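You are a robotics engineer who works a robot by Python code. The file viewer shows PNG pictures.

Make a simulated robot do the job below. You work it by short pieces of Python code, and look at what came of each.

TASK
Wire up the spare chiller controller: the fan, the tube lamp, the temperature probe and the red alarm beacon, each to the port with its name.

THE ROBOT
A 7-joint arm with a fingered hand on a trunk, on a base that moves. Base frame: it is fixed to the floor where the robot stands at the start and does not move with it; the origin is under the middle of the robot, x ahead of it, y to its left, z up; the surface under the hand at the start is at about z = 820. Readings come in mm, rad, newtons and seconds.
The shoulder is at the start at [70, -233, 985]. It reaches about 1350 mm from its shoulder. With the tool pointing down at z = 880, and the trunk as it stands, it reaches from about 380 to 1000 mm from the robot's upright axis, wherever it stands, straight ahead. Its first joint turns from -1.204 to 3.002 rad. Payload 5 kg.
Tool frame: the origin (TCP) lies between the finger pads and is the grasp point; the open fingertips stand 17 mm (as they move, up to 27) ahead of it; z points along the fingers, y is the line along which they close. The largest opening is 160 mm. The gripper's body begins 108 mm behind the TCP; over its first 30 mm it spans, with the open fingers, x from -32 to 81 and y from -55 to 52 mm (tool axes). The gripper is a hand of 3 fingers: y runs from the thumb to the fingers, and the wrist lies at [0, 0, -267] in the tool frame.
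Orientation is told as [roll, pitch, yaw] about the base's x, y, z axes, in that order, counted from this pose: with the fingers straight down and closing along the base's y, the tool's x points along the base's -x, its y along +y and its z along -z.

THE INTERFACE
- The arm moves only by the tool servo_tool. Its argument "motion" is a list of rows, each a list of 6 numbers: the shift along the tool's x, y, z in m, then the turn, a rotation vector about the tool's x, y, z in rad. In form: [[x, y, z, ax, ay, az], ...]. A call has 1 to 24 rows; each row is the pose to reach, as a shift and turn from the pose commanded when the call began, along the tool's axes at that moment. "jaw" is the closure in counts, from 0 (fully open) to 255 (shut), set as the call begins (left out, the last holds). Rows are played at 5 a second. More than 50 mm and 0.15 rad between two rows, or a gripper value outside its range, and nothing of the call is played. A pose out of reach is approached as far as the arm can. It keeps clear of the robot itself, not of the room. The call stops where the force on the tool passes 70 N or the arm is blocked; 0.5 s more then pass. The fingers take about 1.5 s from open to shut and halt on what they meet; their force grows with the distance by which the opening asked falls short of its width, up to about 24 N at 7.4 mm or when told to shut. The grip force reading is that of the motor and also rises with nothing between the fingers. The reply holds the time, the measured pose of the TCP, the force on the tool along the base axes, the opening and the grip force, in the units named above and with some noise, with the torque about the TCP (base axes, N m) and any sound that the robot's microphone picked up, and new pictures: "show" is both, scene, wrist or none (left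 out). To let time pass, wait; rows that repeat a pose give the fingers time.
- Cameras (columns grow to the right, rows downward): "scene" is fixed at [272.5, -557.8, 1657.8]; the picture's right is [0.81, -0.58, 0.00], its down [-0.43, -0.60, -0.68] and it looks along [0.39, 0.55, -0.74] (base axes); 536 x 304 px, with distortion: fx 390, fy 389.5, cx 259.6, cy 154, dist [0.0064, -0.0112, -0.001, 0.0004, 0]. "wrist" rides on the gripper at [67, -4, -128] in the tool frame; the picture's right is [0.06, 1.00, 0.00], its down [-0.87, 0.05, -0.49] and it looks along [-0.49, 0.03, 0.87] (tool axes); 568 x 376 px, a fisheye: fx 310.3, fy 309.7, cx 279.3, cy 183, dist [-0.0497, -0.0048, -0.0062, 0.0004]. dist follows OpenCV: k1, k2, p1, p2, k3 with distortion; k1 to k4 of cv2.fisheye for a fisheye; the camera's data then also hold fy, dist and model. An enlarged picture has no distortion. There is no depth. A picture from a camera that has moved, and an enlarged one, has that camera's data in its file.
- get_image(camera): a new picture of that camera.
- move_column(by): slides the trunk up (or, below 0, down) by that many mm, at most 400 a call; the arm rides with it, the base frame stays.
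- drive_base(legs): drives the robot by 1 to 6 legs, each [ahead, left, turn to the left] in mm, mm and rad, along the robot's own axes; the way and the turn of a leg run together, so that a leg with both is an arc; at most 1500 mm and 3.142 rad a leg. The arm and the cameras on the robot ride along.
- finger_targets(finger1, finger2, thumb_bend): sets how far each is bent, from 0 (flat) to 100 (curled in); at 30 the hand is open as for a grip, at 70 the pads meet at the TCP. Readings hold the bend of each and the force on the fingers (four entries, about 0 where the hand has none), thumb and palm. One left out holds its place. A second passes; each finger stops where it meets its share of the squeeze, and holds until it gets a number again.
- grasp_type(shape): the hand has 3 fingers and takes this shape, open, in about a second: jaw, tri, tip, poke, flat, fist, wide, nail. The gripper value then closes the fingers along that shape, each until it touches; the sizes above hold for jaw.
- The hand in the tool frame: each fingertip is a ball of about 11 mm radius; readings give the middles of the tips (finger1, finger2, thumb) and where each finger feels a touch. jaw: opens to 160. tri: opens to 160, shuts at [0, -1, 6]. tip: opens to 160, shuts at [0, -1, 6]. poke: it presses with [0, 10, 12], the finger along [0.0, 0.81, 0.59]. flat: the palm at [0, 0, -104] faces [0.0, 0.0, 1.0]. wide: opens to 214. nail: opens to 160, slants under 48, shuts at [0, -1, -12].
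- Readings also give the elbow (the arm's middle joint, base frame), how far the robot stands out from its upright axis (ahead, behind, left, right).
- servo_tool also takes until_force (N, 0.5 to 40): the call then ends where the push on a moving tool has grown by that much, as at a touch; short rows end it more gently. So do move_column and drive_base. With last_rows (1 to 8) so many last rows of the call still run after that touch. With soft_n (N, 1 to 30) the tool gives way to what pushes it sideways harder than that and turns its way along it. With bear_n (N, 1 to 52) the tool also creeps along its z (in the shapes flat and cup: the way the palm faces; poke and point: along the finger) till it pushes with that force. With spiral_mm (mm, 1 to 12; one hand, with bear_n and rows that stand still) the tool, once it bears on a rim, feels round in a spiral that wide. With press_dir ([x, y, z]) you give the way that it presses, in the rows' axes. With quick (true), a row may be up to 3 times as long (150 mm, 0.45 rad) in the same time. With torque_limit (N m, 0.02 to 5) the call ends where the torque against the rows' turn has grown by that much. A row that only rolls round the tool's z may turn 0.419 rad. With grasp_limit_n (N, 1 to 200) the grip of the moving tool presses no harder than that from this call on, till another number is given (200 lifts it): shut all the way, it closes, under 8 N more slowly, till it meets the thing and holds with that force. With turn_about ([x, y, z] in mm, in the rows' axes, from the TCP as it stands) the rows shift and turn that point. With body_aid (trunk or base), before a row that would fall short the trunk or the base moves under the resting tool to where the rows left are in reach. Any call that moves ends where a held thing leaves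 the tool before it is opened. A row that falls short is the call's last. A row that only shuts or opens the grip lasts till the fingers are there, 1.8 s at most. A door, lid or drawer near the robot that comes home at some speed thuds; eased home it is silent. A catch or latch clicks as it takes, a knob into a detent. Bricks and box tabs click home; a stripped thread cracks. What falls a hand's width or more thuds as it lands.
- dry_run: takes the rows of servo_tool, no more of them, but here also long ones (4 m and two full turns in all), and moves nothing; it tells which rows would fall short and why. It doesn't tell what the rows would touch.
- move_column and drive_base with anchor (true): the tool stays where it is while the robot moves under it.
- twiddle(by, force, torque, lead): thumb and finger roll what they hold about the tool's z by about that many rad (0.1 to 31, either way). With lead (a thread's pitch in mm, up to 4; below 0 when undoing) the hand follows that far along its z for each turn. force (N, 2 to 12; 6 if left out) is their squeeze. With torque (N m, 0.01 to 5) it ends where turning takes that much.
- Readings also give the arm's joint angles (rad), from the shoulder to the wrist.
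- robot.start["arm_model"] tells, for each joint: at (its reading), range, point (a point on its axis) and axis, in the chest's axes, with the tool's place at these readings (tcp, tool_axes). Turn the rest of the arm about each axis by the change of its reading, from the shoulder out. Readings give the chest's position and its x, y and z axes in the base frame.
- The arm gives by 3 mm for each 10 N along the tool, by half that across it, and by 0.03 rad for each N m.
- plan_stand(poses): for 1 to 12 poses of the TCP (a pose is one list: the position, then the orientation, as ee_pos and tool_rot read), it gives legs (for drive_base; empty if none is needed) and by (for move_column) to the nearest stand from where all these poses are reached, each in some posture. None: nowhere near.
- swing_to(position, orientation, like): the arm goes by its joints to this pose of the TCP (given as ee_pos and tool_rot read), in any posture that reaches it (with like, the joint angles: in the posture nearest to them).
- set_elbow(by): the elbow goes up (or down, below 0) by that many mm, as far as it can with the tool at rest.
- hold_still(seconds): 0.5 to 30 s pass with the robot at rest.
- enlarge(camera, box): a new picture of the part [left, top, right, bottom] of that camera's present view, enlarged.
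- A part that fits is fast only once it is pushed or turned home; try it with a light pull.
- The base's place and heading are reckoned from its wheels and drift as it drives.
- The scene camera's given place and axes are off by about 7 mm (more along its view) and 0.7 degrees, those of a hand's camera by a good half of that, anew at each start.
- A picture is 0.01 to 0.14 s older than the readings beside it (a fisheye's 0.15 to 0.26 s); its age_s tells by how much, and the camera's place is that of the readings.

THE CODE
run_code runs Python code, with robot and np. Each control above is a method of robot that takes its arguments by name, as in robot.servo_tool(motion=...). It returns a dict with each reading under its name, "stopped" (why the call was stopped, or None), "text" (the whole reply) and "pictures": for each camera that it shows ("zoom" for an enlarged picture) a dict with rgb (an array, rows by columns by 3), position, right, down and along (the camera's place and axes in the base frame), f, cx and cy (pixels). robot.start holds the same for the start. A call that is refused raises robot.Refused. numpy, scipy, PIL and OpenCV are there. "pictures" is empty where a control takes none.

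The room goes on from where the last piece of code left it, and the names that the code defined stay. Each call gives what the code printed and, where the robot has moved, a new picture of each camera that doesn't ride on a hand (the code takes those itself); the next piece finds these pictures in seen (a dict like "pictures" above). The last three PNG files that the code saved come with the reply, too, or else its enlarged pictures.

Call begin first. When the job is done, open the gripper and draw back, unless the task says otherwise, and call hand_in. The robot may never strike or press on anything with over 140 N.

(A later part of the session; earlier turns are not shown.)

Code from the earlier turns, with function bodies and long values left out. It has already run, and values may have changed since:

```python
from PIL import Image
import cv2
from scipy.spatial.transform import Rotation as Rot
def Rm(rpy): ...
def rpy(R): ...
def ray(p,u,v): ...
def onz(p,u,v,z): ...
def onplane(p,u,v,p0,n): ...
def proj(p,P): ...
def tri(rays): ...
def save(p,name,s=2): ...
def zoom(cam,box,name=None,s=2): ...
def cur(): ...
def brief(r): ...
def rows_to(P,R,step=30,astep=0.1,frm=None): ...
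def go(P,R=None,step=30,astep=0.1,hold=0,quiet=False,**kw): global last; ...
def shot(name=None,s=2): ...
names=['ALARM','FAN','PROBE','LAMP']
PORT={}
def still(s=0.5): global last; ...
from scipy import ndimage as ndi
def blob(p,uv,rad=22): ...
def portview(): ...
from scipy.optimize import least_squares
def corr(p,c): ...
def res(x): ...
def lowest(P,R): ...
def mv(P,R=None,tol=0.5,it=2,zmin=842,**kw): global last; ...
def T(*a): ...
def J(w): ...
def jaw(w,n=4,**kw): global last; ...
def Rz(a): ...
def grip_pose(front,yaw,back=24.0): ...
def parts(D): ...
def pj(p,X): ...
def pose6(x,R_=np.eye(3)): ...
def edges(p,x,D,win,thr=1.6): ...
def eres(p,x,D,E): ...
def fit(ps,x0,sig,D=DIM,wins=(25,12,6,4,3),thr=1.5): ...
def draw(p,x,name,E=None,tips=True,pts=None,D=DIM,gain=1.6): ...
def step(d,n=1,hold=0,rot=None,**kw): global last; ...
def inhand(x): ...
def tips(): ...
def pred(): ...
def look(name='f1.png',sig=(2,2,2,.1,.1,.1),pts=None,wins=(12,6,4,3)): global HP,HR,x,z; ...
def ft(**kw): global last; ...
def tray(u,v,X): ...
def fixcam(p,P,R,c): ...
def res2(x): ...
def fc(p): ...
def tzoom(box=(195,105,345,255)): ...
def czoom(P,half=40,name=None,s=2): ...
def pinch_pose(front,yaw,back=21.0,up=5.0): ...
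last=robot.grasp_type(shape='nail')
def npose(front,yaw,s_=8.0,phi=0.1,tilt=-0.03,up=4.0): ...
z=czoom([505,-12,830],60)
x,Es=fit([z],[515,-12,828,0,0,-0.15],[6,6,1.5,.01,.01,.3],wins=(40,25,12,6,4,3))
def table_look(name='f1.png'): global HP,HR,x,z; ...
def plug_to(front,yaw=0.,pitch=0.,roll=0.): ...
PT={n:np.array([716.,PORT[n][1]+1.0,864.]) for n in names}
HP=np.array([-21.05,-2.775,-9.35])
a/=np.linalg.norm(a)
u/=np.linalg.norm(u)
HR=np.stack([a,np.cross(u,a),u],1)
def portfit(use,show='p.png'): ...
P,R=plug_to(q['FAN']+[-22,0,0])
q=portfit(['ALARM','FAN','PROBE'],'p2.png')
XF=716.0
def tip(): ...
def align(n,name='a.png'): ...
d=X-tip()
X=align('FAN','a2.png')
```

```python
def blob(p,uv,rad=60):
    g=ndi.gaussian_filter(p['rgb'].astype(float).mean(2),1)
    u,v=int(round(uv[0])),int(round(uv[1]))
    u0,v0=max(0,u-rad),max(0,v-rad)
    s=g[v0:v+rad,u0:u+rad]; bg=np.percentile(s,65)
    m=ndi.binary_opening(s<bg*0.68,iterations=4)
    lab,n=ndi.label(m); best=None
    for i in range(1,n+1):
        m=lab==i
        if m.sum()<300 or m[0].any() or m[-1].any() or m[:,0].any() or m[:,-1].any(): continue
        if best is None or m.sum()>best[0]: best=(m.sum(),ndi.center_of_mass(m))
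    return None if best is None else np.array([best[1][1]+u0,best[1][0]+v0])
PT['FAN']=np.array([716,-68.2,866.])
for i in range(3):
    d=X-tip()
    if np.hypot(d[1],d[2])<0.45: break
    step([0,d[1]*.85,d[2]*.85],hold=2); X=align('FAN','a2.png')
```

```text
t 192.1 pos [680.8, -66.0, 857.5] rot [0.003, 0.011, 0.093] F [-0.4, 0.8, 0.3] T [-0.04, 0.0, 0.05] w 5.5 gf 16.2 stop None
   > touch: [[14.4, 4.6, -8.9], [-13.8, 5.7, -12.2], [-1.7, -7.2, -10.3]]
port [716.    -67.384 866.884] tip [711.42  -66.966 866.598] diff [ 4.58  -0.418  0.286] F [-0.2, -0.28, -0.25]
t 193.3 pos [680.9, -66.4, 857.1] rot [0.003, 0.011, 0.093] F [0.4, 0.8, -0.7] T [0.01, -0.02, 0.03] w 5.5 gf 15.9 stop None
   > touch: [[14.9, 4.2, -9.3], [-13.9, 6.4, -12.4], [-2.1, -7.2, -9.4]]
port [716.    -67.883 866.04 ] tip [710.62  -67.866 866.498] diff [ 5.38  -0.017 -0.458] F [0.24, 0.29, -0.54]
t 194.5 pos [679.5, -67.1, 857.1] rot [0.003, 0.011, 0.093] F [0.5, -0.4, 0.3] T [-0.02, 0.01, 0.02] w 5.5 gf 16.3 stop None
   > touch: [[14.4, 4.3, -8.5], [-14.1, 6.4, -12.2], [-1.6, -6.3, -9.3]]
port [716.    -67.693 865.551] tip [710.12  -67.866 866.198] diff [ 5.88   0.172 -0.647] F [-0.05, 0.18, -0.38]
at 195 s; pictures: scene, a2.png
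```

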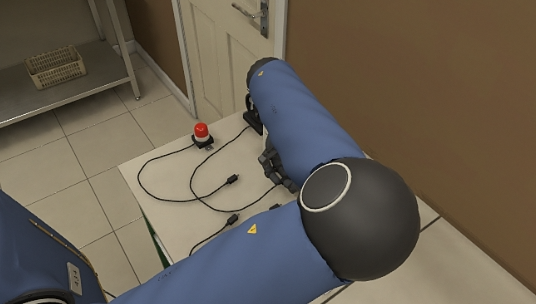

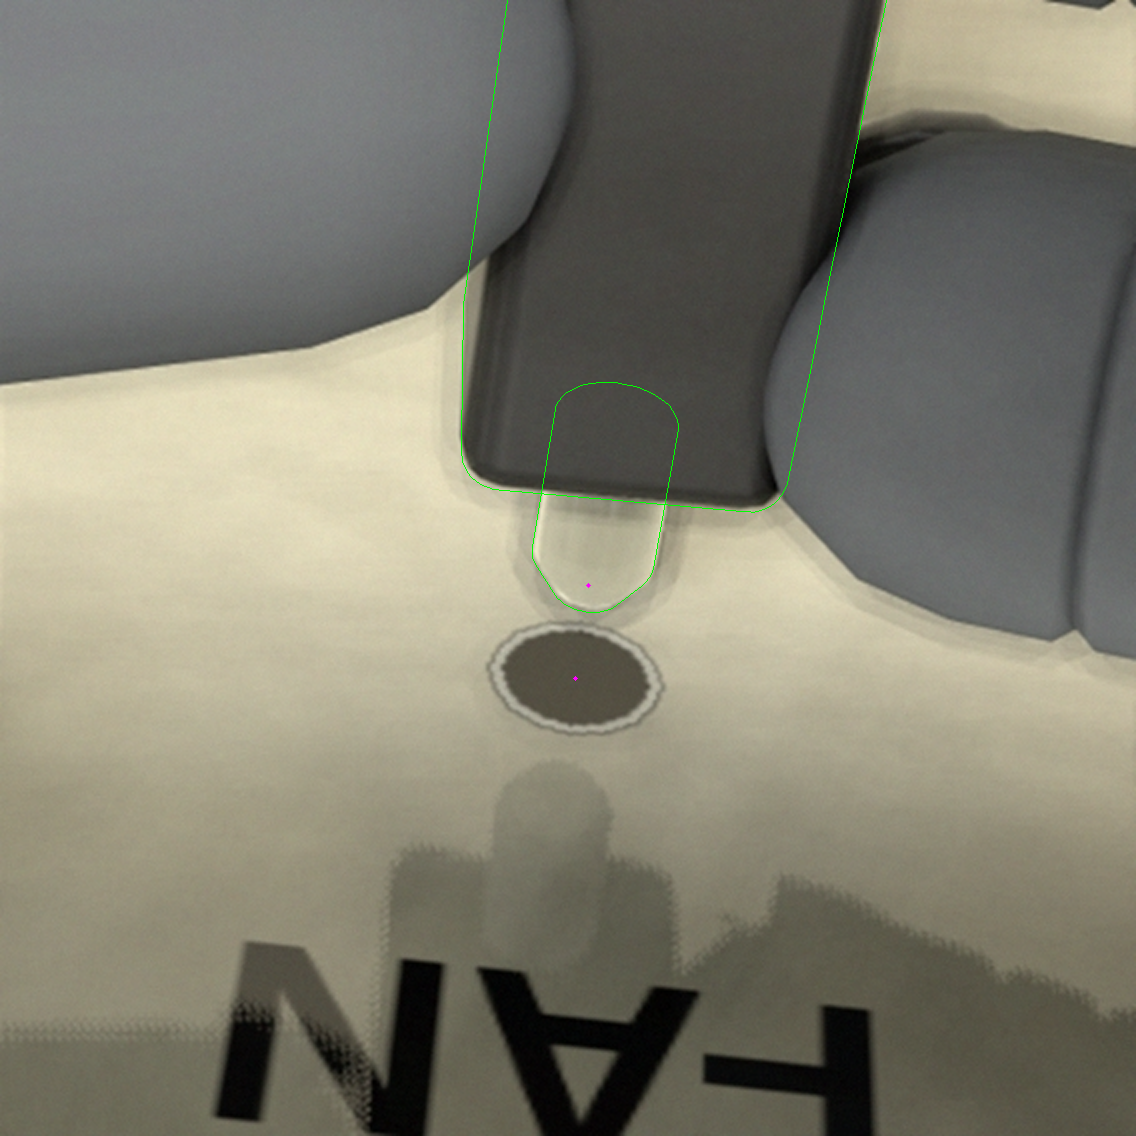

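```python
def view(n,name='a.png',half=55):
    still(); zz=czoom(PT[n]+[-12,0,0],half); draw(zz,pred(),name,tips=False,gain=2.)
    print('front',pred()[:3],'F',last['mean force'],'T',last['torque']); tips(); print('touch',last.get('touch')); return zz
step([16,0,-0.4],n=16,until_force=6)
print(last['text'])
view('FAN');
```

```text
t 198.1 pos [689.1, -66.6, 857.8] rot [0.003, 0.009, 0.093] F [1.0, -0.7, -0.4] T [0.05, -0.05, 0.01] w 5.0 gf 15.7 stop stopped in row 13: the force on the tool changed by as much as was asked; the commanded pose now lies on the row's line, as far along as the tool got
   > touch: [[15.4, 3.5, -9.5], [-14.5, 5.0, -11.3], [-1.1, -7.5, -10.7]]
time_s: 198.1
ee_pos: [689.1, -66.6, 857.8]
tool_rot: [0.003, 0.009, 0.093]
wrist_force: [1.0, -0.7, -0.4]
torque: [0.05, -0.05, 0.01]
grip_width: 5.0
gripper_force: 15.7
shape: nail
bend: [74.0, 73.0, 59.0]
finger forces: [5.1, 7.5, 0.1, 0.0, 14.9, 0.0]
fingertips: [[15.0, 11.4, -12.3], [-15.0, 13.0, -11.3], [-0.5, -15.9, -13.1]]
touch: [[15.4, 3.5, -9.5], [-14.5, 5.0, -11.3], [-1.1, -7.5, -10.7]]
joint angles: [2.334, 0.408, -2.11, 1.93, -1.14, 0.583, 1.367]
elbow: [465.3, -427.4, 1335.8]
joints allow a turn about the tool's z of: [1.571, -4.538]
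trunk travel left (down, up): [-374.0, 566.0]
robot x, y, heading: [-3.2, -2.0, -0.002]
stands out: [748.0, 280.0, 280.0, 522.0]
chest position: [4.8, -3.4, 982.6]
chest axes: [[1.0, 0.0, -0.0043], [0.0, 1.0, 0.0029], [0.0043, -0.0029, 1.0]]
stopped in row 13: the force on the tool changed by as much as was asked; the commanded pose now lies on the row's line, as far along as the tool got
front [710.32  -67.427 866.91 ] F [1.83, -0.98, -0.24] T [0.03, -0.04, -0.04]
w 5.0 gf 16.1 ff [5.1, 7.4, 0.0, 0.0, 14.7, 0.1] tips [[15.0, 11.4, -12.3], [-15.0, 13.0, -11.3], [-0.5, -15.9, -13.1]]
touch [[15.5, 4.5, -9.3], [-14.4, 4.9, -11.2], [-1.8, -8.3, -10.6]]
at 199 s; pictures: scene, a.png
```

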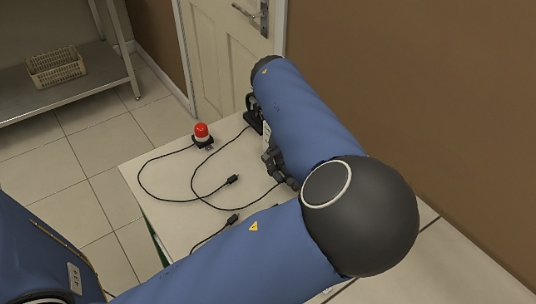

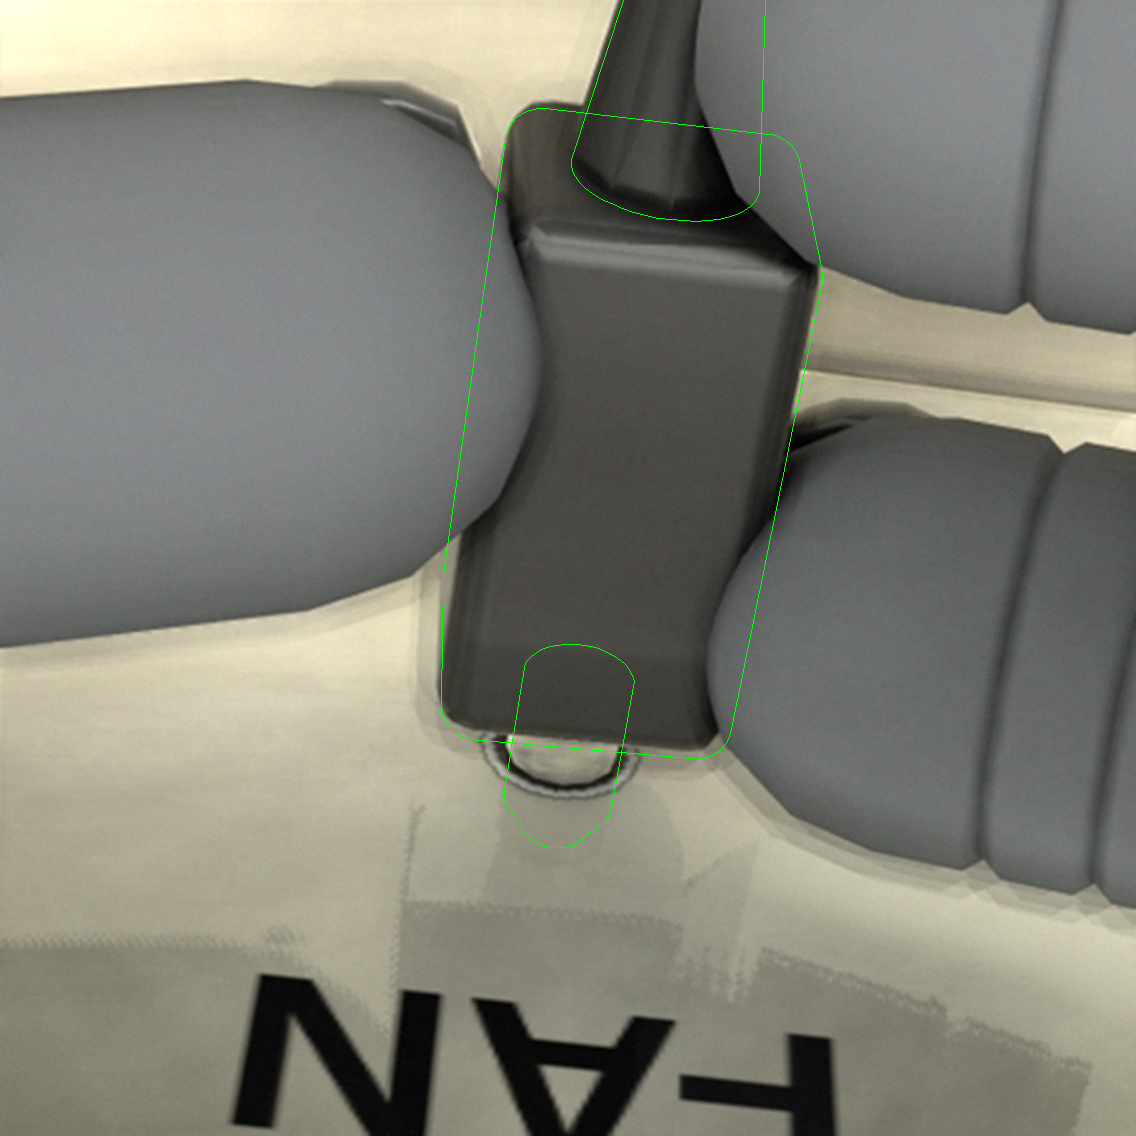

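```python
step([12,0,0],n=16,until_force=16)
print(last['text'][-400:])
view('FAN');
```

```text
t 201.7 pos [693.6, -66.7, 857.1] rot [0.002, 0.0, 0.101] F [-3.4, -0.4, 0.9] T [0.01, -0.15, 0.1] w 5.0 gf 16.1 stop stopped in row 13: the force on the tool changed by as much as was asked; the commanded pose now lies on the row's line, as far along as the tool got
   > touch: [[14.4, 4.2, -9.0], [-16.4, 6.1, -10.7], [-1.2, -8.0, -10.0]]
   > heard: snap
el left (down, up): [-374.0, 566.0]
robot x, y, heading: [-3.2, -2.0, -0.002]
stands out: [749.0, 280.0, 280.0, 522.0]
chest position: [4.5, -3.3, 982.6]
chest axes: [[1.0, 0.0001, -0.0039], [-0.0001, 1.0, 0.0029], [0.0039, -0.0029, 1.0]]
heard: snap
stopped in row 13: the force on the tool changed by as much as was asked; the commanded pose now lies on the row's line, as far along as the tool got
front [714.696 -67.144 866.373] F [-3.59, -1.29, 0.36] T [0.06, -0.27, 0.17]
w 5.0 gf 16.0 ff [4.9, 13.6, 0.1, 0.0, 14.8, 0.0] tips [[15.0, 11.4, -12.3], [-15.0, 13.0, -11.3], [-0.5, -15.9, -13.1]]
touch [[14.3, 3.6, -9.2], [-16.7, 7.0, -11.0], [-2.3, -9.0, -10.1]]
at 202 s; pictures: scene, a.png
```

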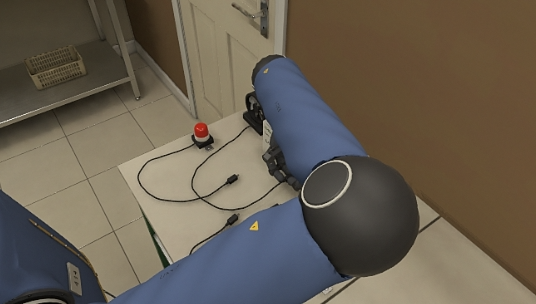

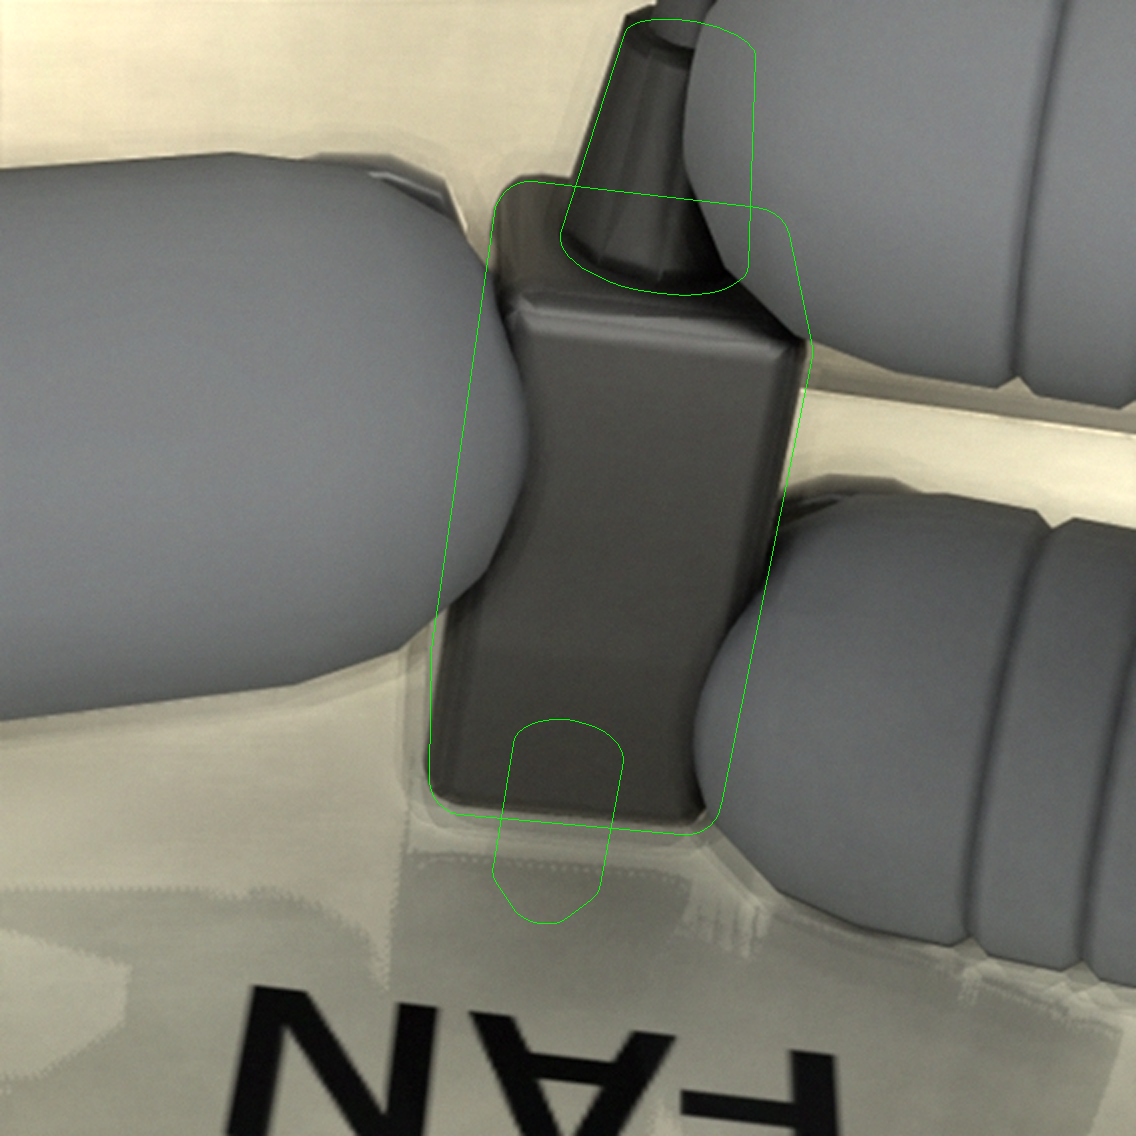

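```python
jaw(24,5); brief(last)
step([-4,0,0],n=2,hold=1)
za=view('FAN','a.png')
jaw(0,7,grasp_limit_n=12); brief(last)
step([10,0,0],n=14,until_force=14)
view('FAN','a2.png');
```

```text
w 24.2 gf 0.0 tips [[14.8, 23.9, -11.9], [-15.9, 23.1, -10.8], [0.8, -23.9, -12.7]] ff [0.1, 3.1, 0.0, 0.0, 0.1, 0.0] touch [None, [-26.8, 47.4, -90.2], None] F [-3.0, 0.3, 0.6]
t 204.2 pos [693.8, -65.5, 858.6] rot [0.004, 0.008, 0.096] F [-3.0, 0.3, 0.6] T [0.06, -0.2, 0.13] w 24.2 gf 0.0 stop None
t 205.1 pos [689.8, -66.2, 858.1] rot [0.003, 0.012, 0.091] F [0.2, 0.7, -2.0] T [0.01, -0.01, -0.01] w 24.1 gf 0.1 stop None
front [711.049 -67.143 867.14 ] F [0.0, 0.03, -0.07] T [-0.04, 0.03, 0.0]
w 24.2 gf 0.0 ff [0.0, 0.1, 0.0, 0.1, 0.0, 0.0] tips [[14.8, 23.9, -11.9], [-14.4, 22.3, -12.2], [0.8, -23.9, -12.7]]
touch None
w 4.4 gf 11.7 tips [[15.6, 8.4, -11.9], [-15.2, 12.1, -10.9], [-0.6, -18.0, -12.6]] ff [4.4, 7.2, 0.1, 0.0, 11.3, 0.1] touch [[11.8, 1.1, -6.2], [-13.9, 4.4, -11.0], [-1.7, -9.2, -10.4]] F [0.0, 0.6, 0.3]
t 208.4 pos [689.6, -66.1, 858.1] rot [0.004, 0.015, 0.093] F [0.0, 0.6, 0.3] T [0.04, 0.02, 0.01] w 4.4 gf 11.7 stop None
t 210.8 pos [690.1, -65.2, 858.1] rot [0.004, 0.012, 0.094] F [-3.8, 2.1, 1.4] T [-0.03, -0.09, 0.02] w 4.2 gf 11.4 stop stopped in row 9: the force on the tool changed by as much as was asked; the commanded pose now lies on the row's line, as far along as the tool got
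   > touch: [[12.5, 1.1, -4.6], [-14.5, 4.9, -10.9], [-2.5, -8.4, -10.1]]
front [711.431 -66.014 867.186] F [-3.26, 2.13, 1.58] T [0.0, -0.05, 0.02]
w 4.2 gf 12.0 ff [7.0, 8.4, 0.0, 0.0, 11.8, 0.1] tips [[15.6, 8.4, -11.9], [-15.2, 12.1, -10.9], [-0.6, -18.0, -12.6]]
touch [[12.2, 0.4, -5.2], [-14.3, 3.8, -10.4], [-2.3, -9.6, -10.2]]
at 211 s; pictures: scene, a.png, a2.png
```

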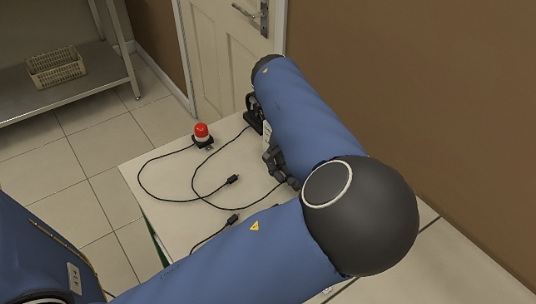

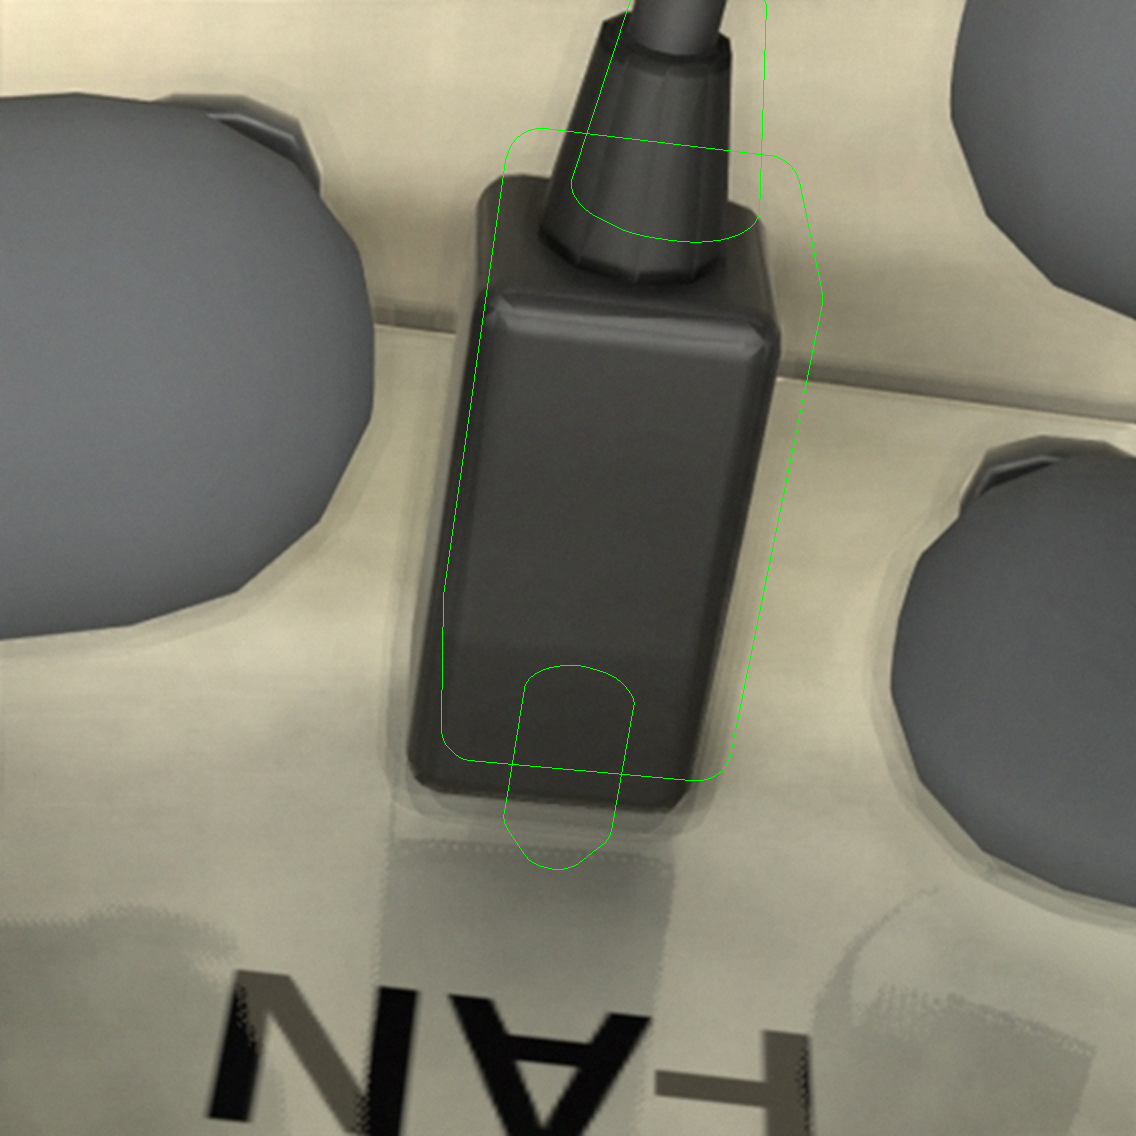

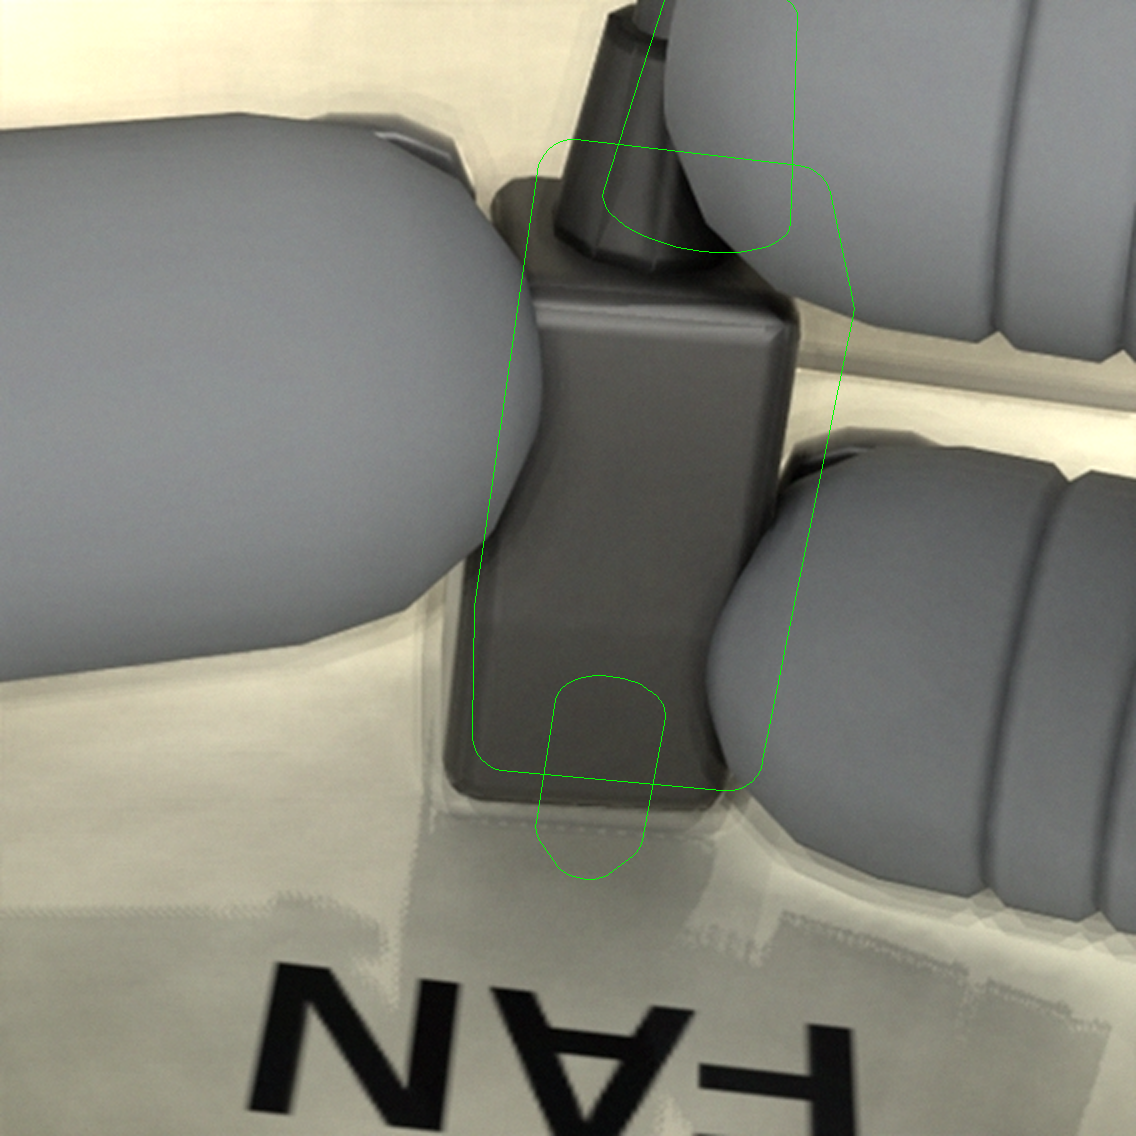

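```python
step([-2,0,0],n=4,hold=2); 
step([-3,0,0],n=8,until_force=3)
view('FAN','a.png')
step([10,0,0],n=14,until_force=14)
jaw(26,5); brief(last)
step([-8,0,0],n=3,hold=1)
view('FAN','a2.png')
step([-10,0,45],n=5,hold=1)
mv([560,-60,980],Rm([0,0,0]),step=20); jaw(150,6); still(); w=fc(shot('w.png'))
```

```text
t 212.5 pos [691.3, -66.6, 859.9] rot [0.002, 0.014, 0.094] F [3.5, 2.2, 0.4] T [-0.03, 0.05, 0.05] w 4.2 gf 11.6 stop None
   > touch: [[11.3, 1.0, -3.9], [-14.5, 3.8, -10.5], [-1.9, -9.1, -9.9]]
t 213.6 pos [691.0, -66.5, 859.6] rot [0.002, 0.014, 0.094] F [1.1, 2.1, 0.4] T [-0.05, -0.01, 0.04] w 4.1 gf 12.1 stop stopped in row 3: the force on the tool changed by as much as was asked; the commanded pose now lies on the row's line, as far along as the tool got
   > touch: [[10.9, 0.4, -3.9], [-15.3, 4.4, -10.6], [-2.6, -9.8, -9.9]]
front [712.347 -67.093 868.549] F [1.47, 1.79, 1.1] T [0.0, 0.06, 0.01]
w 4.1 gf 11.9 ff [5.5, 8.1, 0.0, 0.0, 12.1, 0.0] tips [[15.6, 8.4, -11.9], [-15.2, 12.1, -10.9], [-0.6, -18.0, -12.6]]
touch [[11.4, 0.8, -4.4], [-13.9, 3.9, -10.7], [-2.9, -9.1, -9.3]]
t 216.5 pos [691.2, -66.0, 859.1] rot [0.001, 0.012, 0.094] F [-3.3, 1.0, 1.5] T [-0.05, -0.06, -0.02] w 4.2 gf 11.4 stop stopped in row 9: the force on the tool changed by as much as was asked; the commanded pose now lies on the row's line, as far along as the tool got
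   > touch: [[12.4, 1.0, -4.8], [-15.0, 4.5, -11.9], [-2.1, -8.8, -9.1]]
w 26.4 gf 0.0 tips [[15.2, 22.8, -12.4], [-14.0, 24.1, -12.1], [-0.6, -24.8, -14.1]] ff [0.0, 0.5, 0.0, 0.0, 0.0, 0.0] touch [None, [-26.8, 45.9, -91.6], None] F [-0.7, 0.4, -0.5]
t 218.2 pos [691.7, -66.0, 859.1] rot [0.005, 0.013, 0.093] F [-0.7, 0.4, -0.5] T [0.01, -0.04, 0.04] w 26.4 gf 0.0 stop None
t 219.2 pos [685.0, -64.8, 858.7] rot [0.002, 0.014, 0.094] F [-0.7, 0.1, 0.0] T [0.03, -0.01, 0.01] w 26.3 gf 0.1 stop None
front [706.429 -65.626 867.988] F [0.45, 0.17, -0.11] T [0.02, -0.01, 0.02]
w 26.3 gf 0.1 ff [0.0, 0.1, 0.0, 0.0, 0.1, 0.0] tips [[15.2, 22.8, -12.4], [-15.8, 23.7, -13.1], [1.0, -25.6, -12.8]]
touch None
t 221.0 pos [676.0, -64.8, 903.7] rot [0.004, 0.013, 0.093] F [0.5, 0.1, 0.7] T [-0.02, 0.0, 0.02] w 26.3 gf 0.0 stop None
t 223.7 pos [559.9, -60.3, 979.9] rot [-0.002, -0.004, 0.002] F [-0.7, 0.7, -0.5] T [0.0, -0.01, -0.03] w 26.3 gf 0.0 stop None
w 149.4 gf 0.0 tips [[14.9, 86.3, 5.6], [-14.8, 85.8, 6.6], [-0.2, -86.3, 5.5]] ff [0.0, 0.0, 0.0, 0.0, 0.0, 0.0] touch None F [0.4, -0.3, -0.3]
at 227 s; pictures: scene, a.png, a2.png, w.png
```

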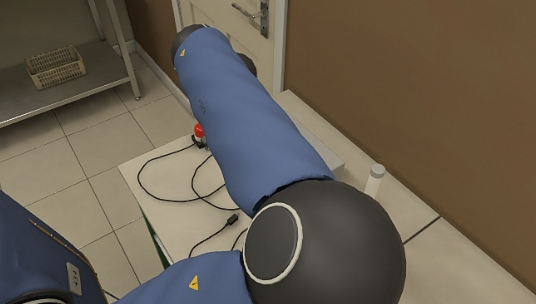

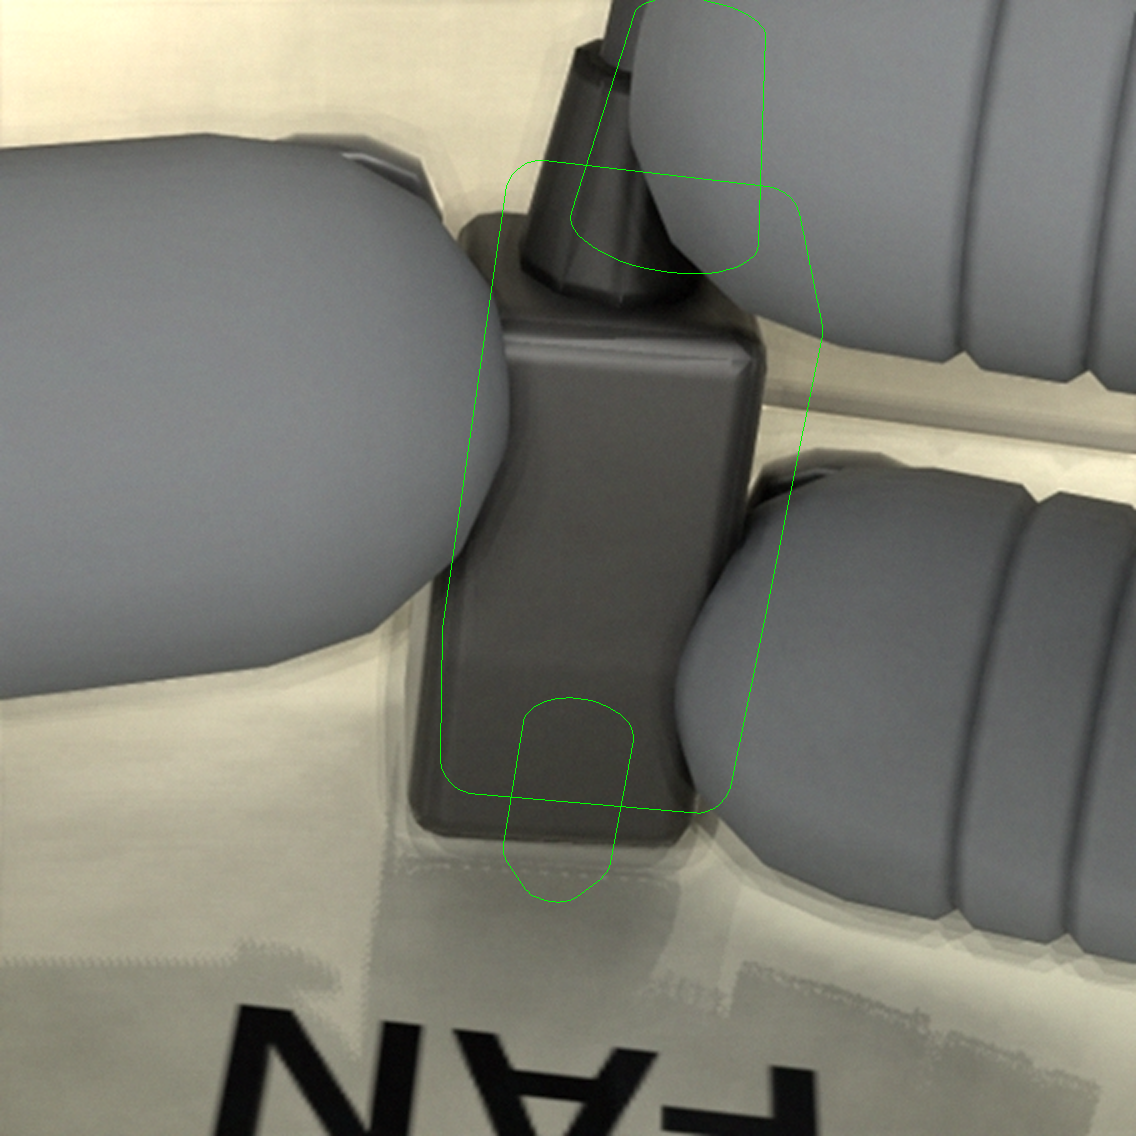

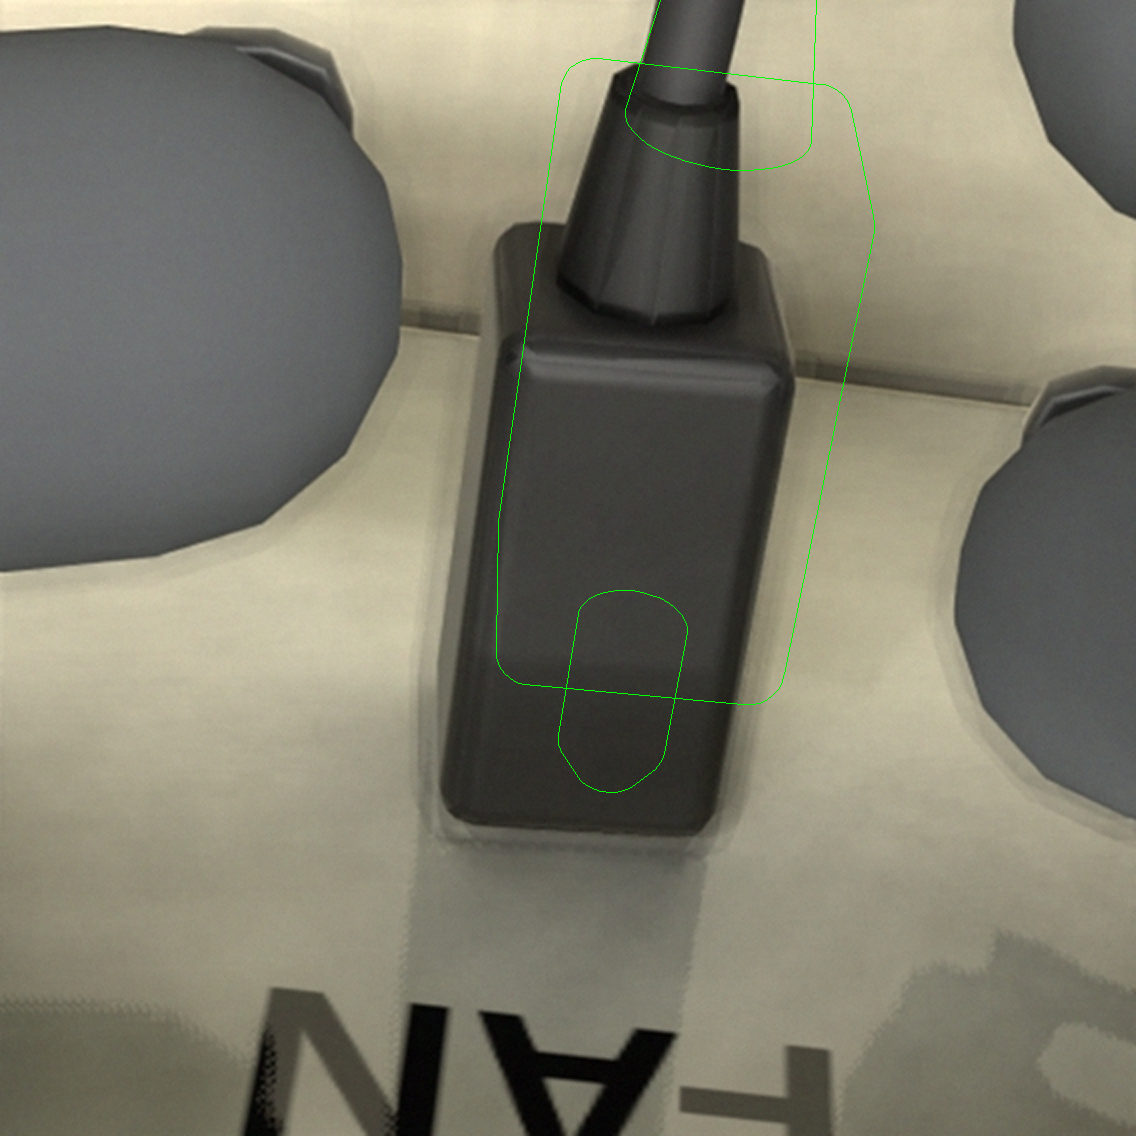

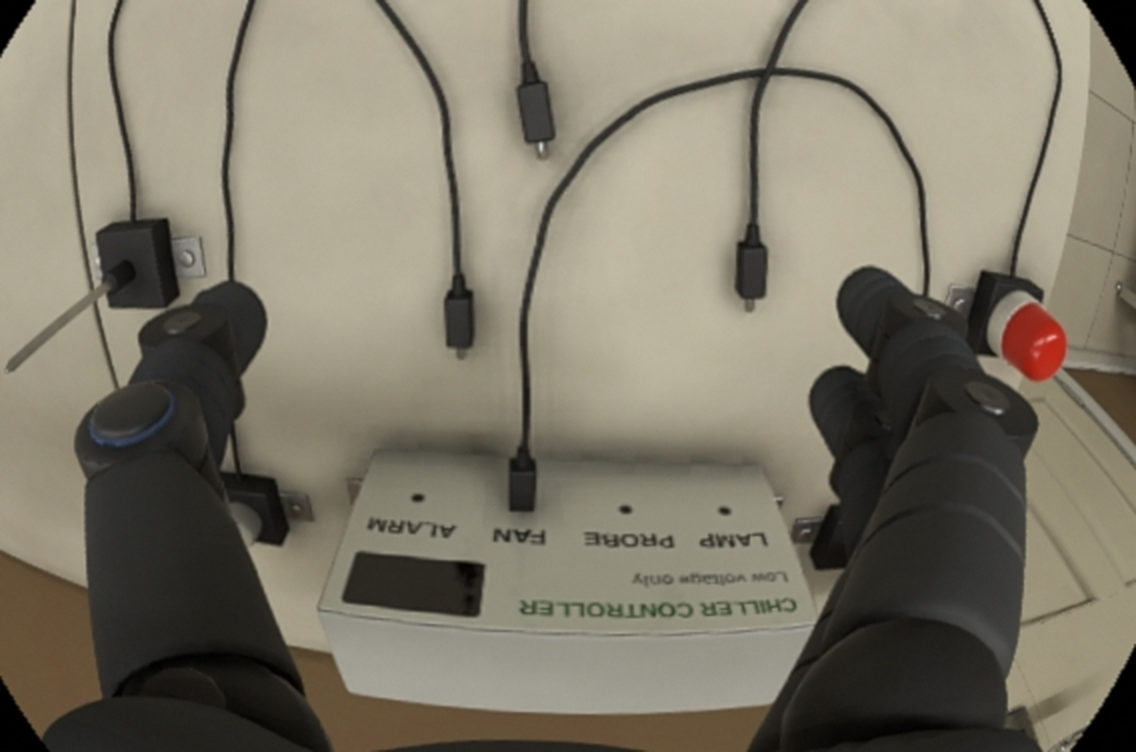

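```python
for nm,(u,v) in dict(d=(459,322),c=(536,112),a=(752,270)).items(): print(nm,onz(w,u/2,v/2,834))
for u,v in [(524,400),(524,330),(535,260),(560,190)]: print('cable',onz(w,u/2,v/2,824),onz(w,u/2,v/2,845))
def hover(front,yaw,name='f1.png'):
    global x,z
    Pg,Rg=npose([front[0],front[1],828.5],yaw)
    mv([Pg[0],Pg[1],max(cur()[0][2],900)],Rg,zmin=835,step=25,it=0)
    mv(Pg+[0,0,38],Rg,zmin=835,step=15,it=0); still()
    z=czoom(np.array([front[0],front[1],830.])-Rz(yaw)@np.array([14,0,0]),64)
    x,Es=fit([z],[front[0],front[1],828.8,0,0,yaw],[6,6,1.5,.01,.01,.3],wins=(40,25,12,6,4,3)); draw(z,x,name,Es[0])
jaw(28,8,grasp_limit_n=200)
d0=onz(w,459/2,322/2,834)
hover(d0+[14,0,0],0.0); shot('w.png');
```

```text
d [ 625.793 -104.487  834.   ]
c [518.959 -71.417 834.   ]
a [586.209  39.139 834.   ]
cable [676.309 -70.164 824.   ] [662.779 -69.496 845.   ]
cable [633.091 -71.859 824.   ] [622.699 -71.069 845.   ]
cable [594.039 -68.115 824.   ] [586.483 -67.596 845.   ]
cable [557.439 -58.217 824.   ] [552.54  -58.417 845.   ]
w 29.3 gf 0.0 tips [[15.1, 25.2, -12.4], [-15.6, 25.2, -12.0], [-0.1, -25.8, -12.8]] ff [0.1, 0.1, 0.0, 0.1, 0.0, 0.0] touch None F [0.4, -0.8, -0.9]
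t 231.7 pos [617.8, -105.6, 978.4] rot [0.0, -0.022, 0.098] F [0.4, -0.1, 0.2] T [-0.01, 0.01, 0.03] w 29.3 gf 0.0 stop None
t 234.1 pos [617.7, -105.4, 857.3] rot [-0.002, -0.032, 0.098] F [-0.7, -0.1, 1.3] T [-0.01, -0.01, 0.01] w 29.3 gf 0.0 stop None
fit [ 639.094 -103.35   828.433   -0.001   -0.006    0.034] sd [0.316 0.056 0.511 0.007 0.018 0.002] n [117] rms px 0.48
at 235 s; pictures: scene, f1.png, w.png
```

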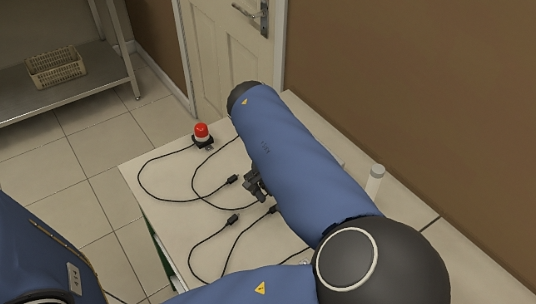

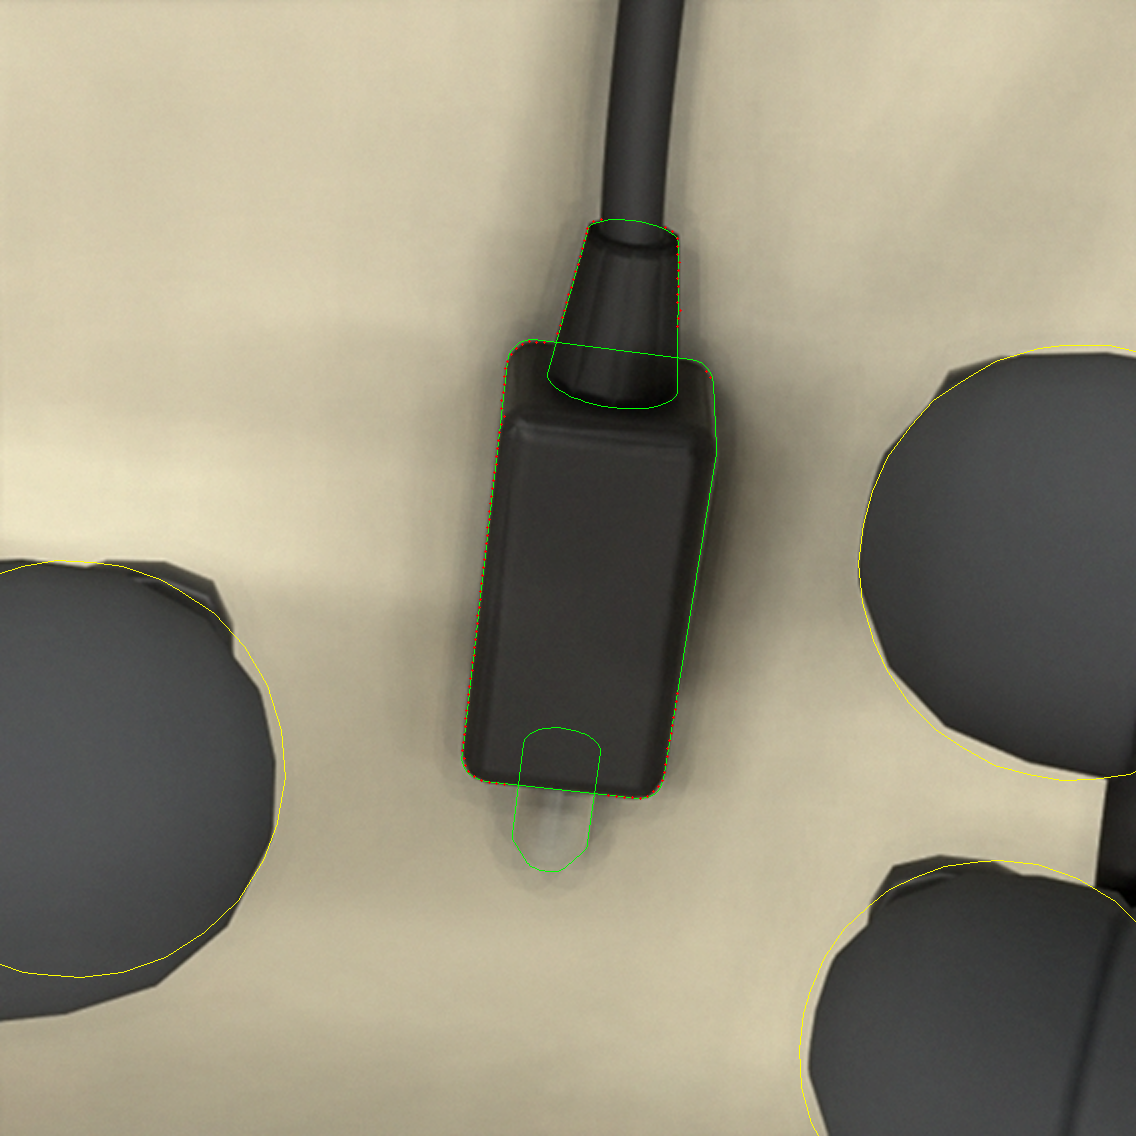

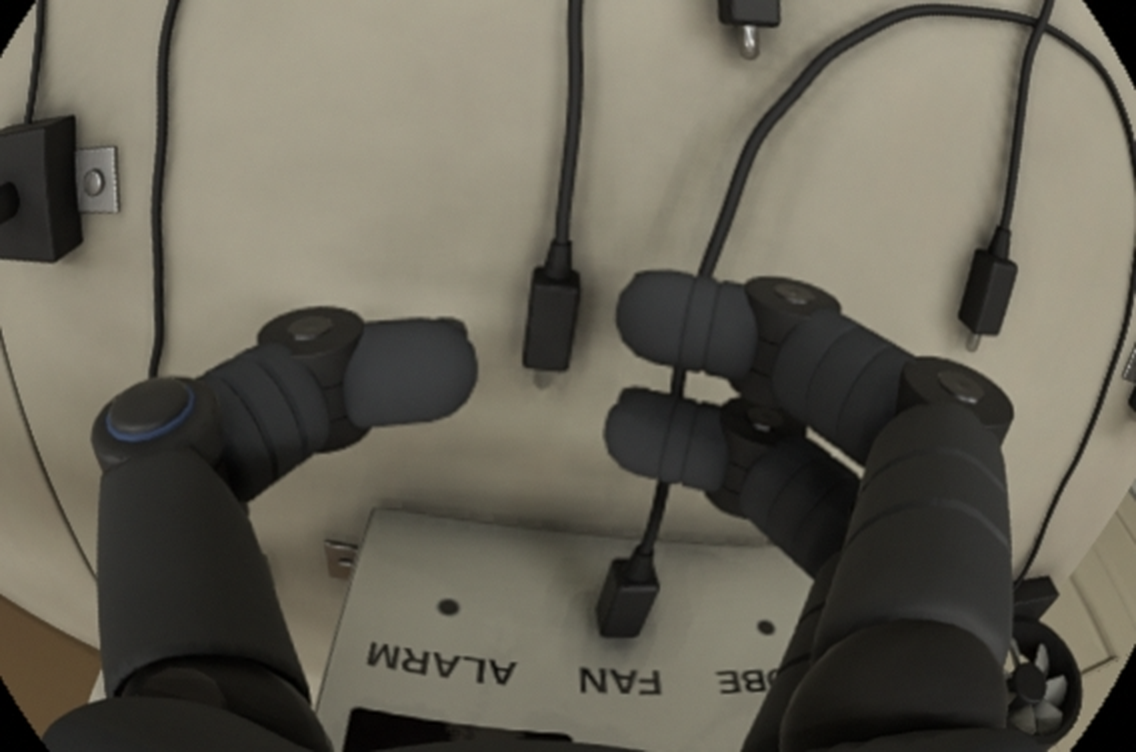

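```python
Pg,Rg=npose([x[0],x[1],828.5],x[5],s_=8.5)
mv(Pg+[0,-4,16],Rg,zmin=824,step=6)
step([0,0,-13],n=13,until_force=3)
table_look('f1.png')
step([0,-22,0],n=11,hold=1,until_force=4)
shot('w.png');
```

```text
t 237.2 pos [617.0, -107.7, 834.5] rot [0.0, -0.023, 0.139] F [-0.3, 0.5, -0.3] T [0.02, 0.02, 0.04] w 29.3 gf 0.0 stop None
t 240.2 pos [617.4, -109.4, 820.9] rot [0.0, -0.023, 0.139] F [0.6, -0.2, -0.1] T [0.05, -0.01, 0.01] w 28.6 gf 0.1 stop None
fit [ 638.958 -103.398  829.013   -0.005   -0.007    0.032] sd [0.573 0.113 0.692 0.011 0.01  0.005] n [56] rms px 0.47
front in tool [-24.474   1.45   -6.904] axis in tool [-0.994 -0.106  0.018] up [-0.018  0.006 -1.   ]
tips in plug frame [[-42.0, 19.4, 4.9], [-12.2, 20.6, 4.1], [-21.4, -29.7, 5.3]]
t 243.3 pos [616.8, -131.0, 822.0] rot [0.001, -0.025, 0.139] F [0.8, -0.7, 0.2] T [0.03, 0.01, -0.02] w 28.4 gf 0.0 stop None
at 243 s; pictures: scene, f1.png, w.png
```

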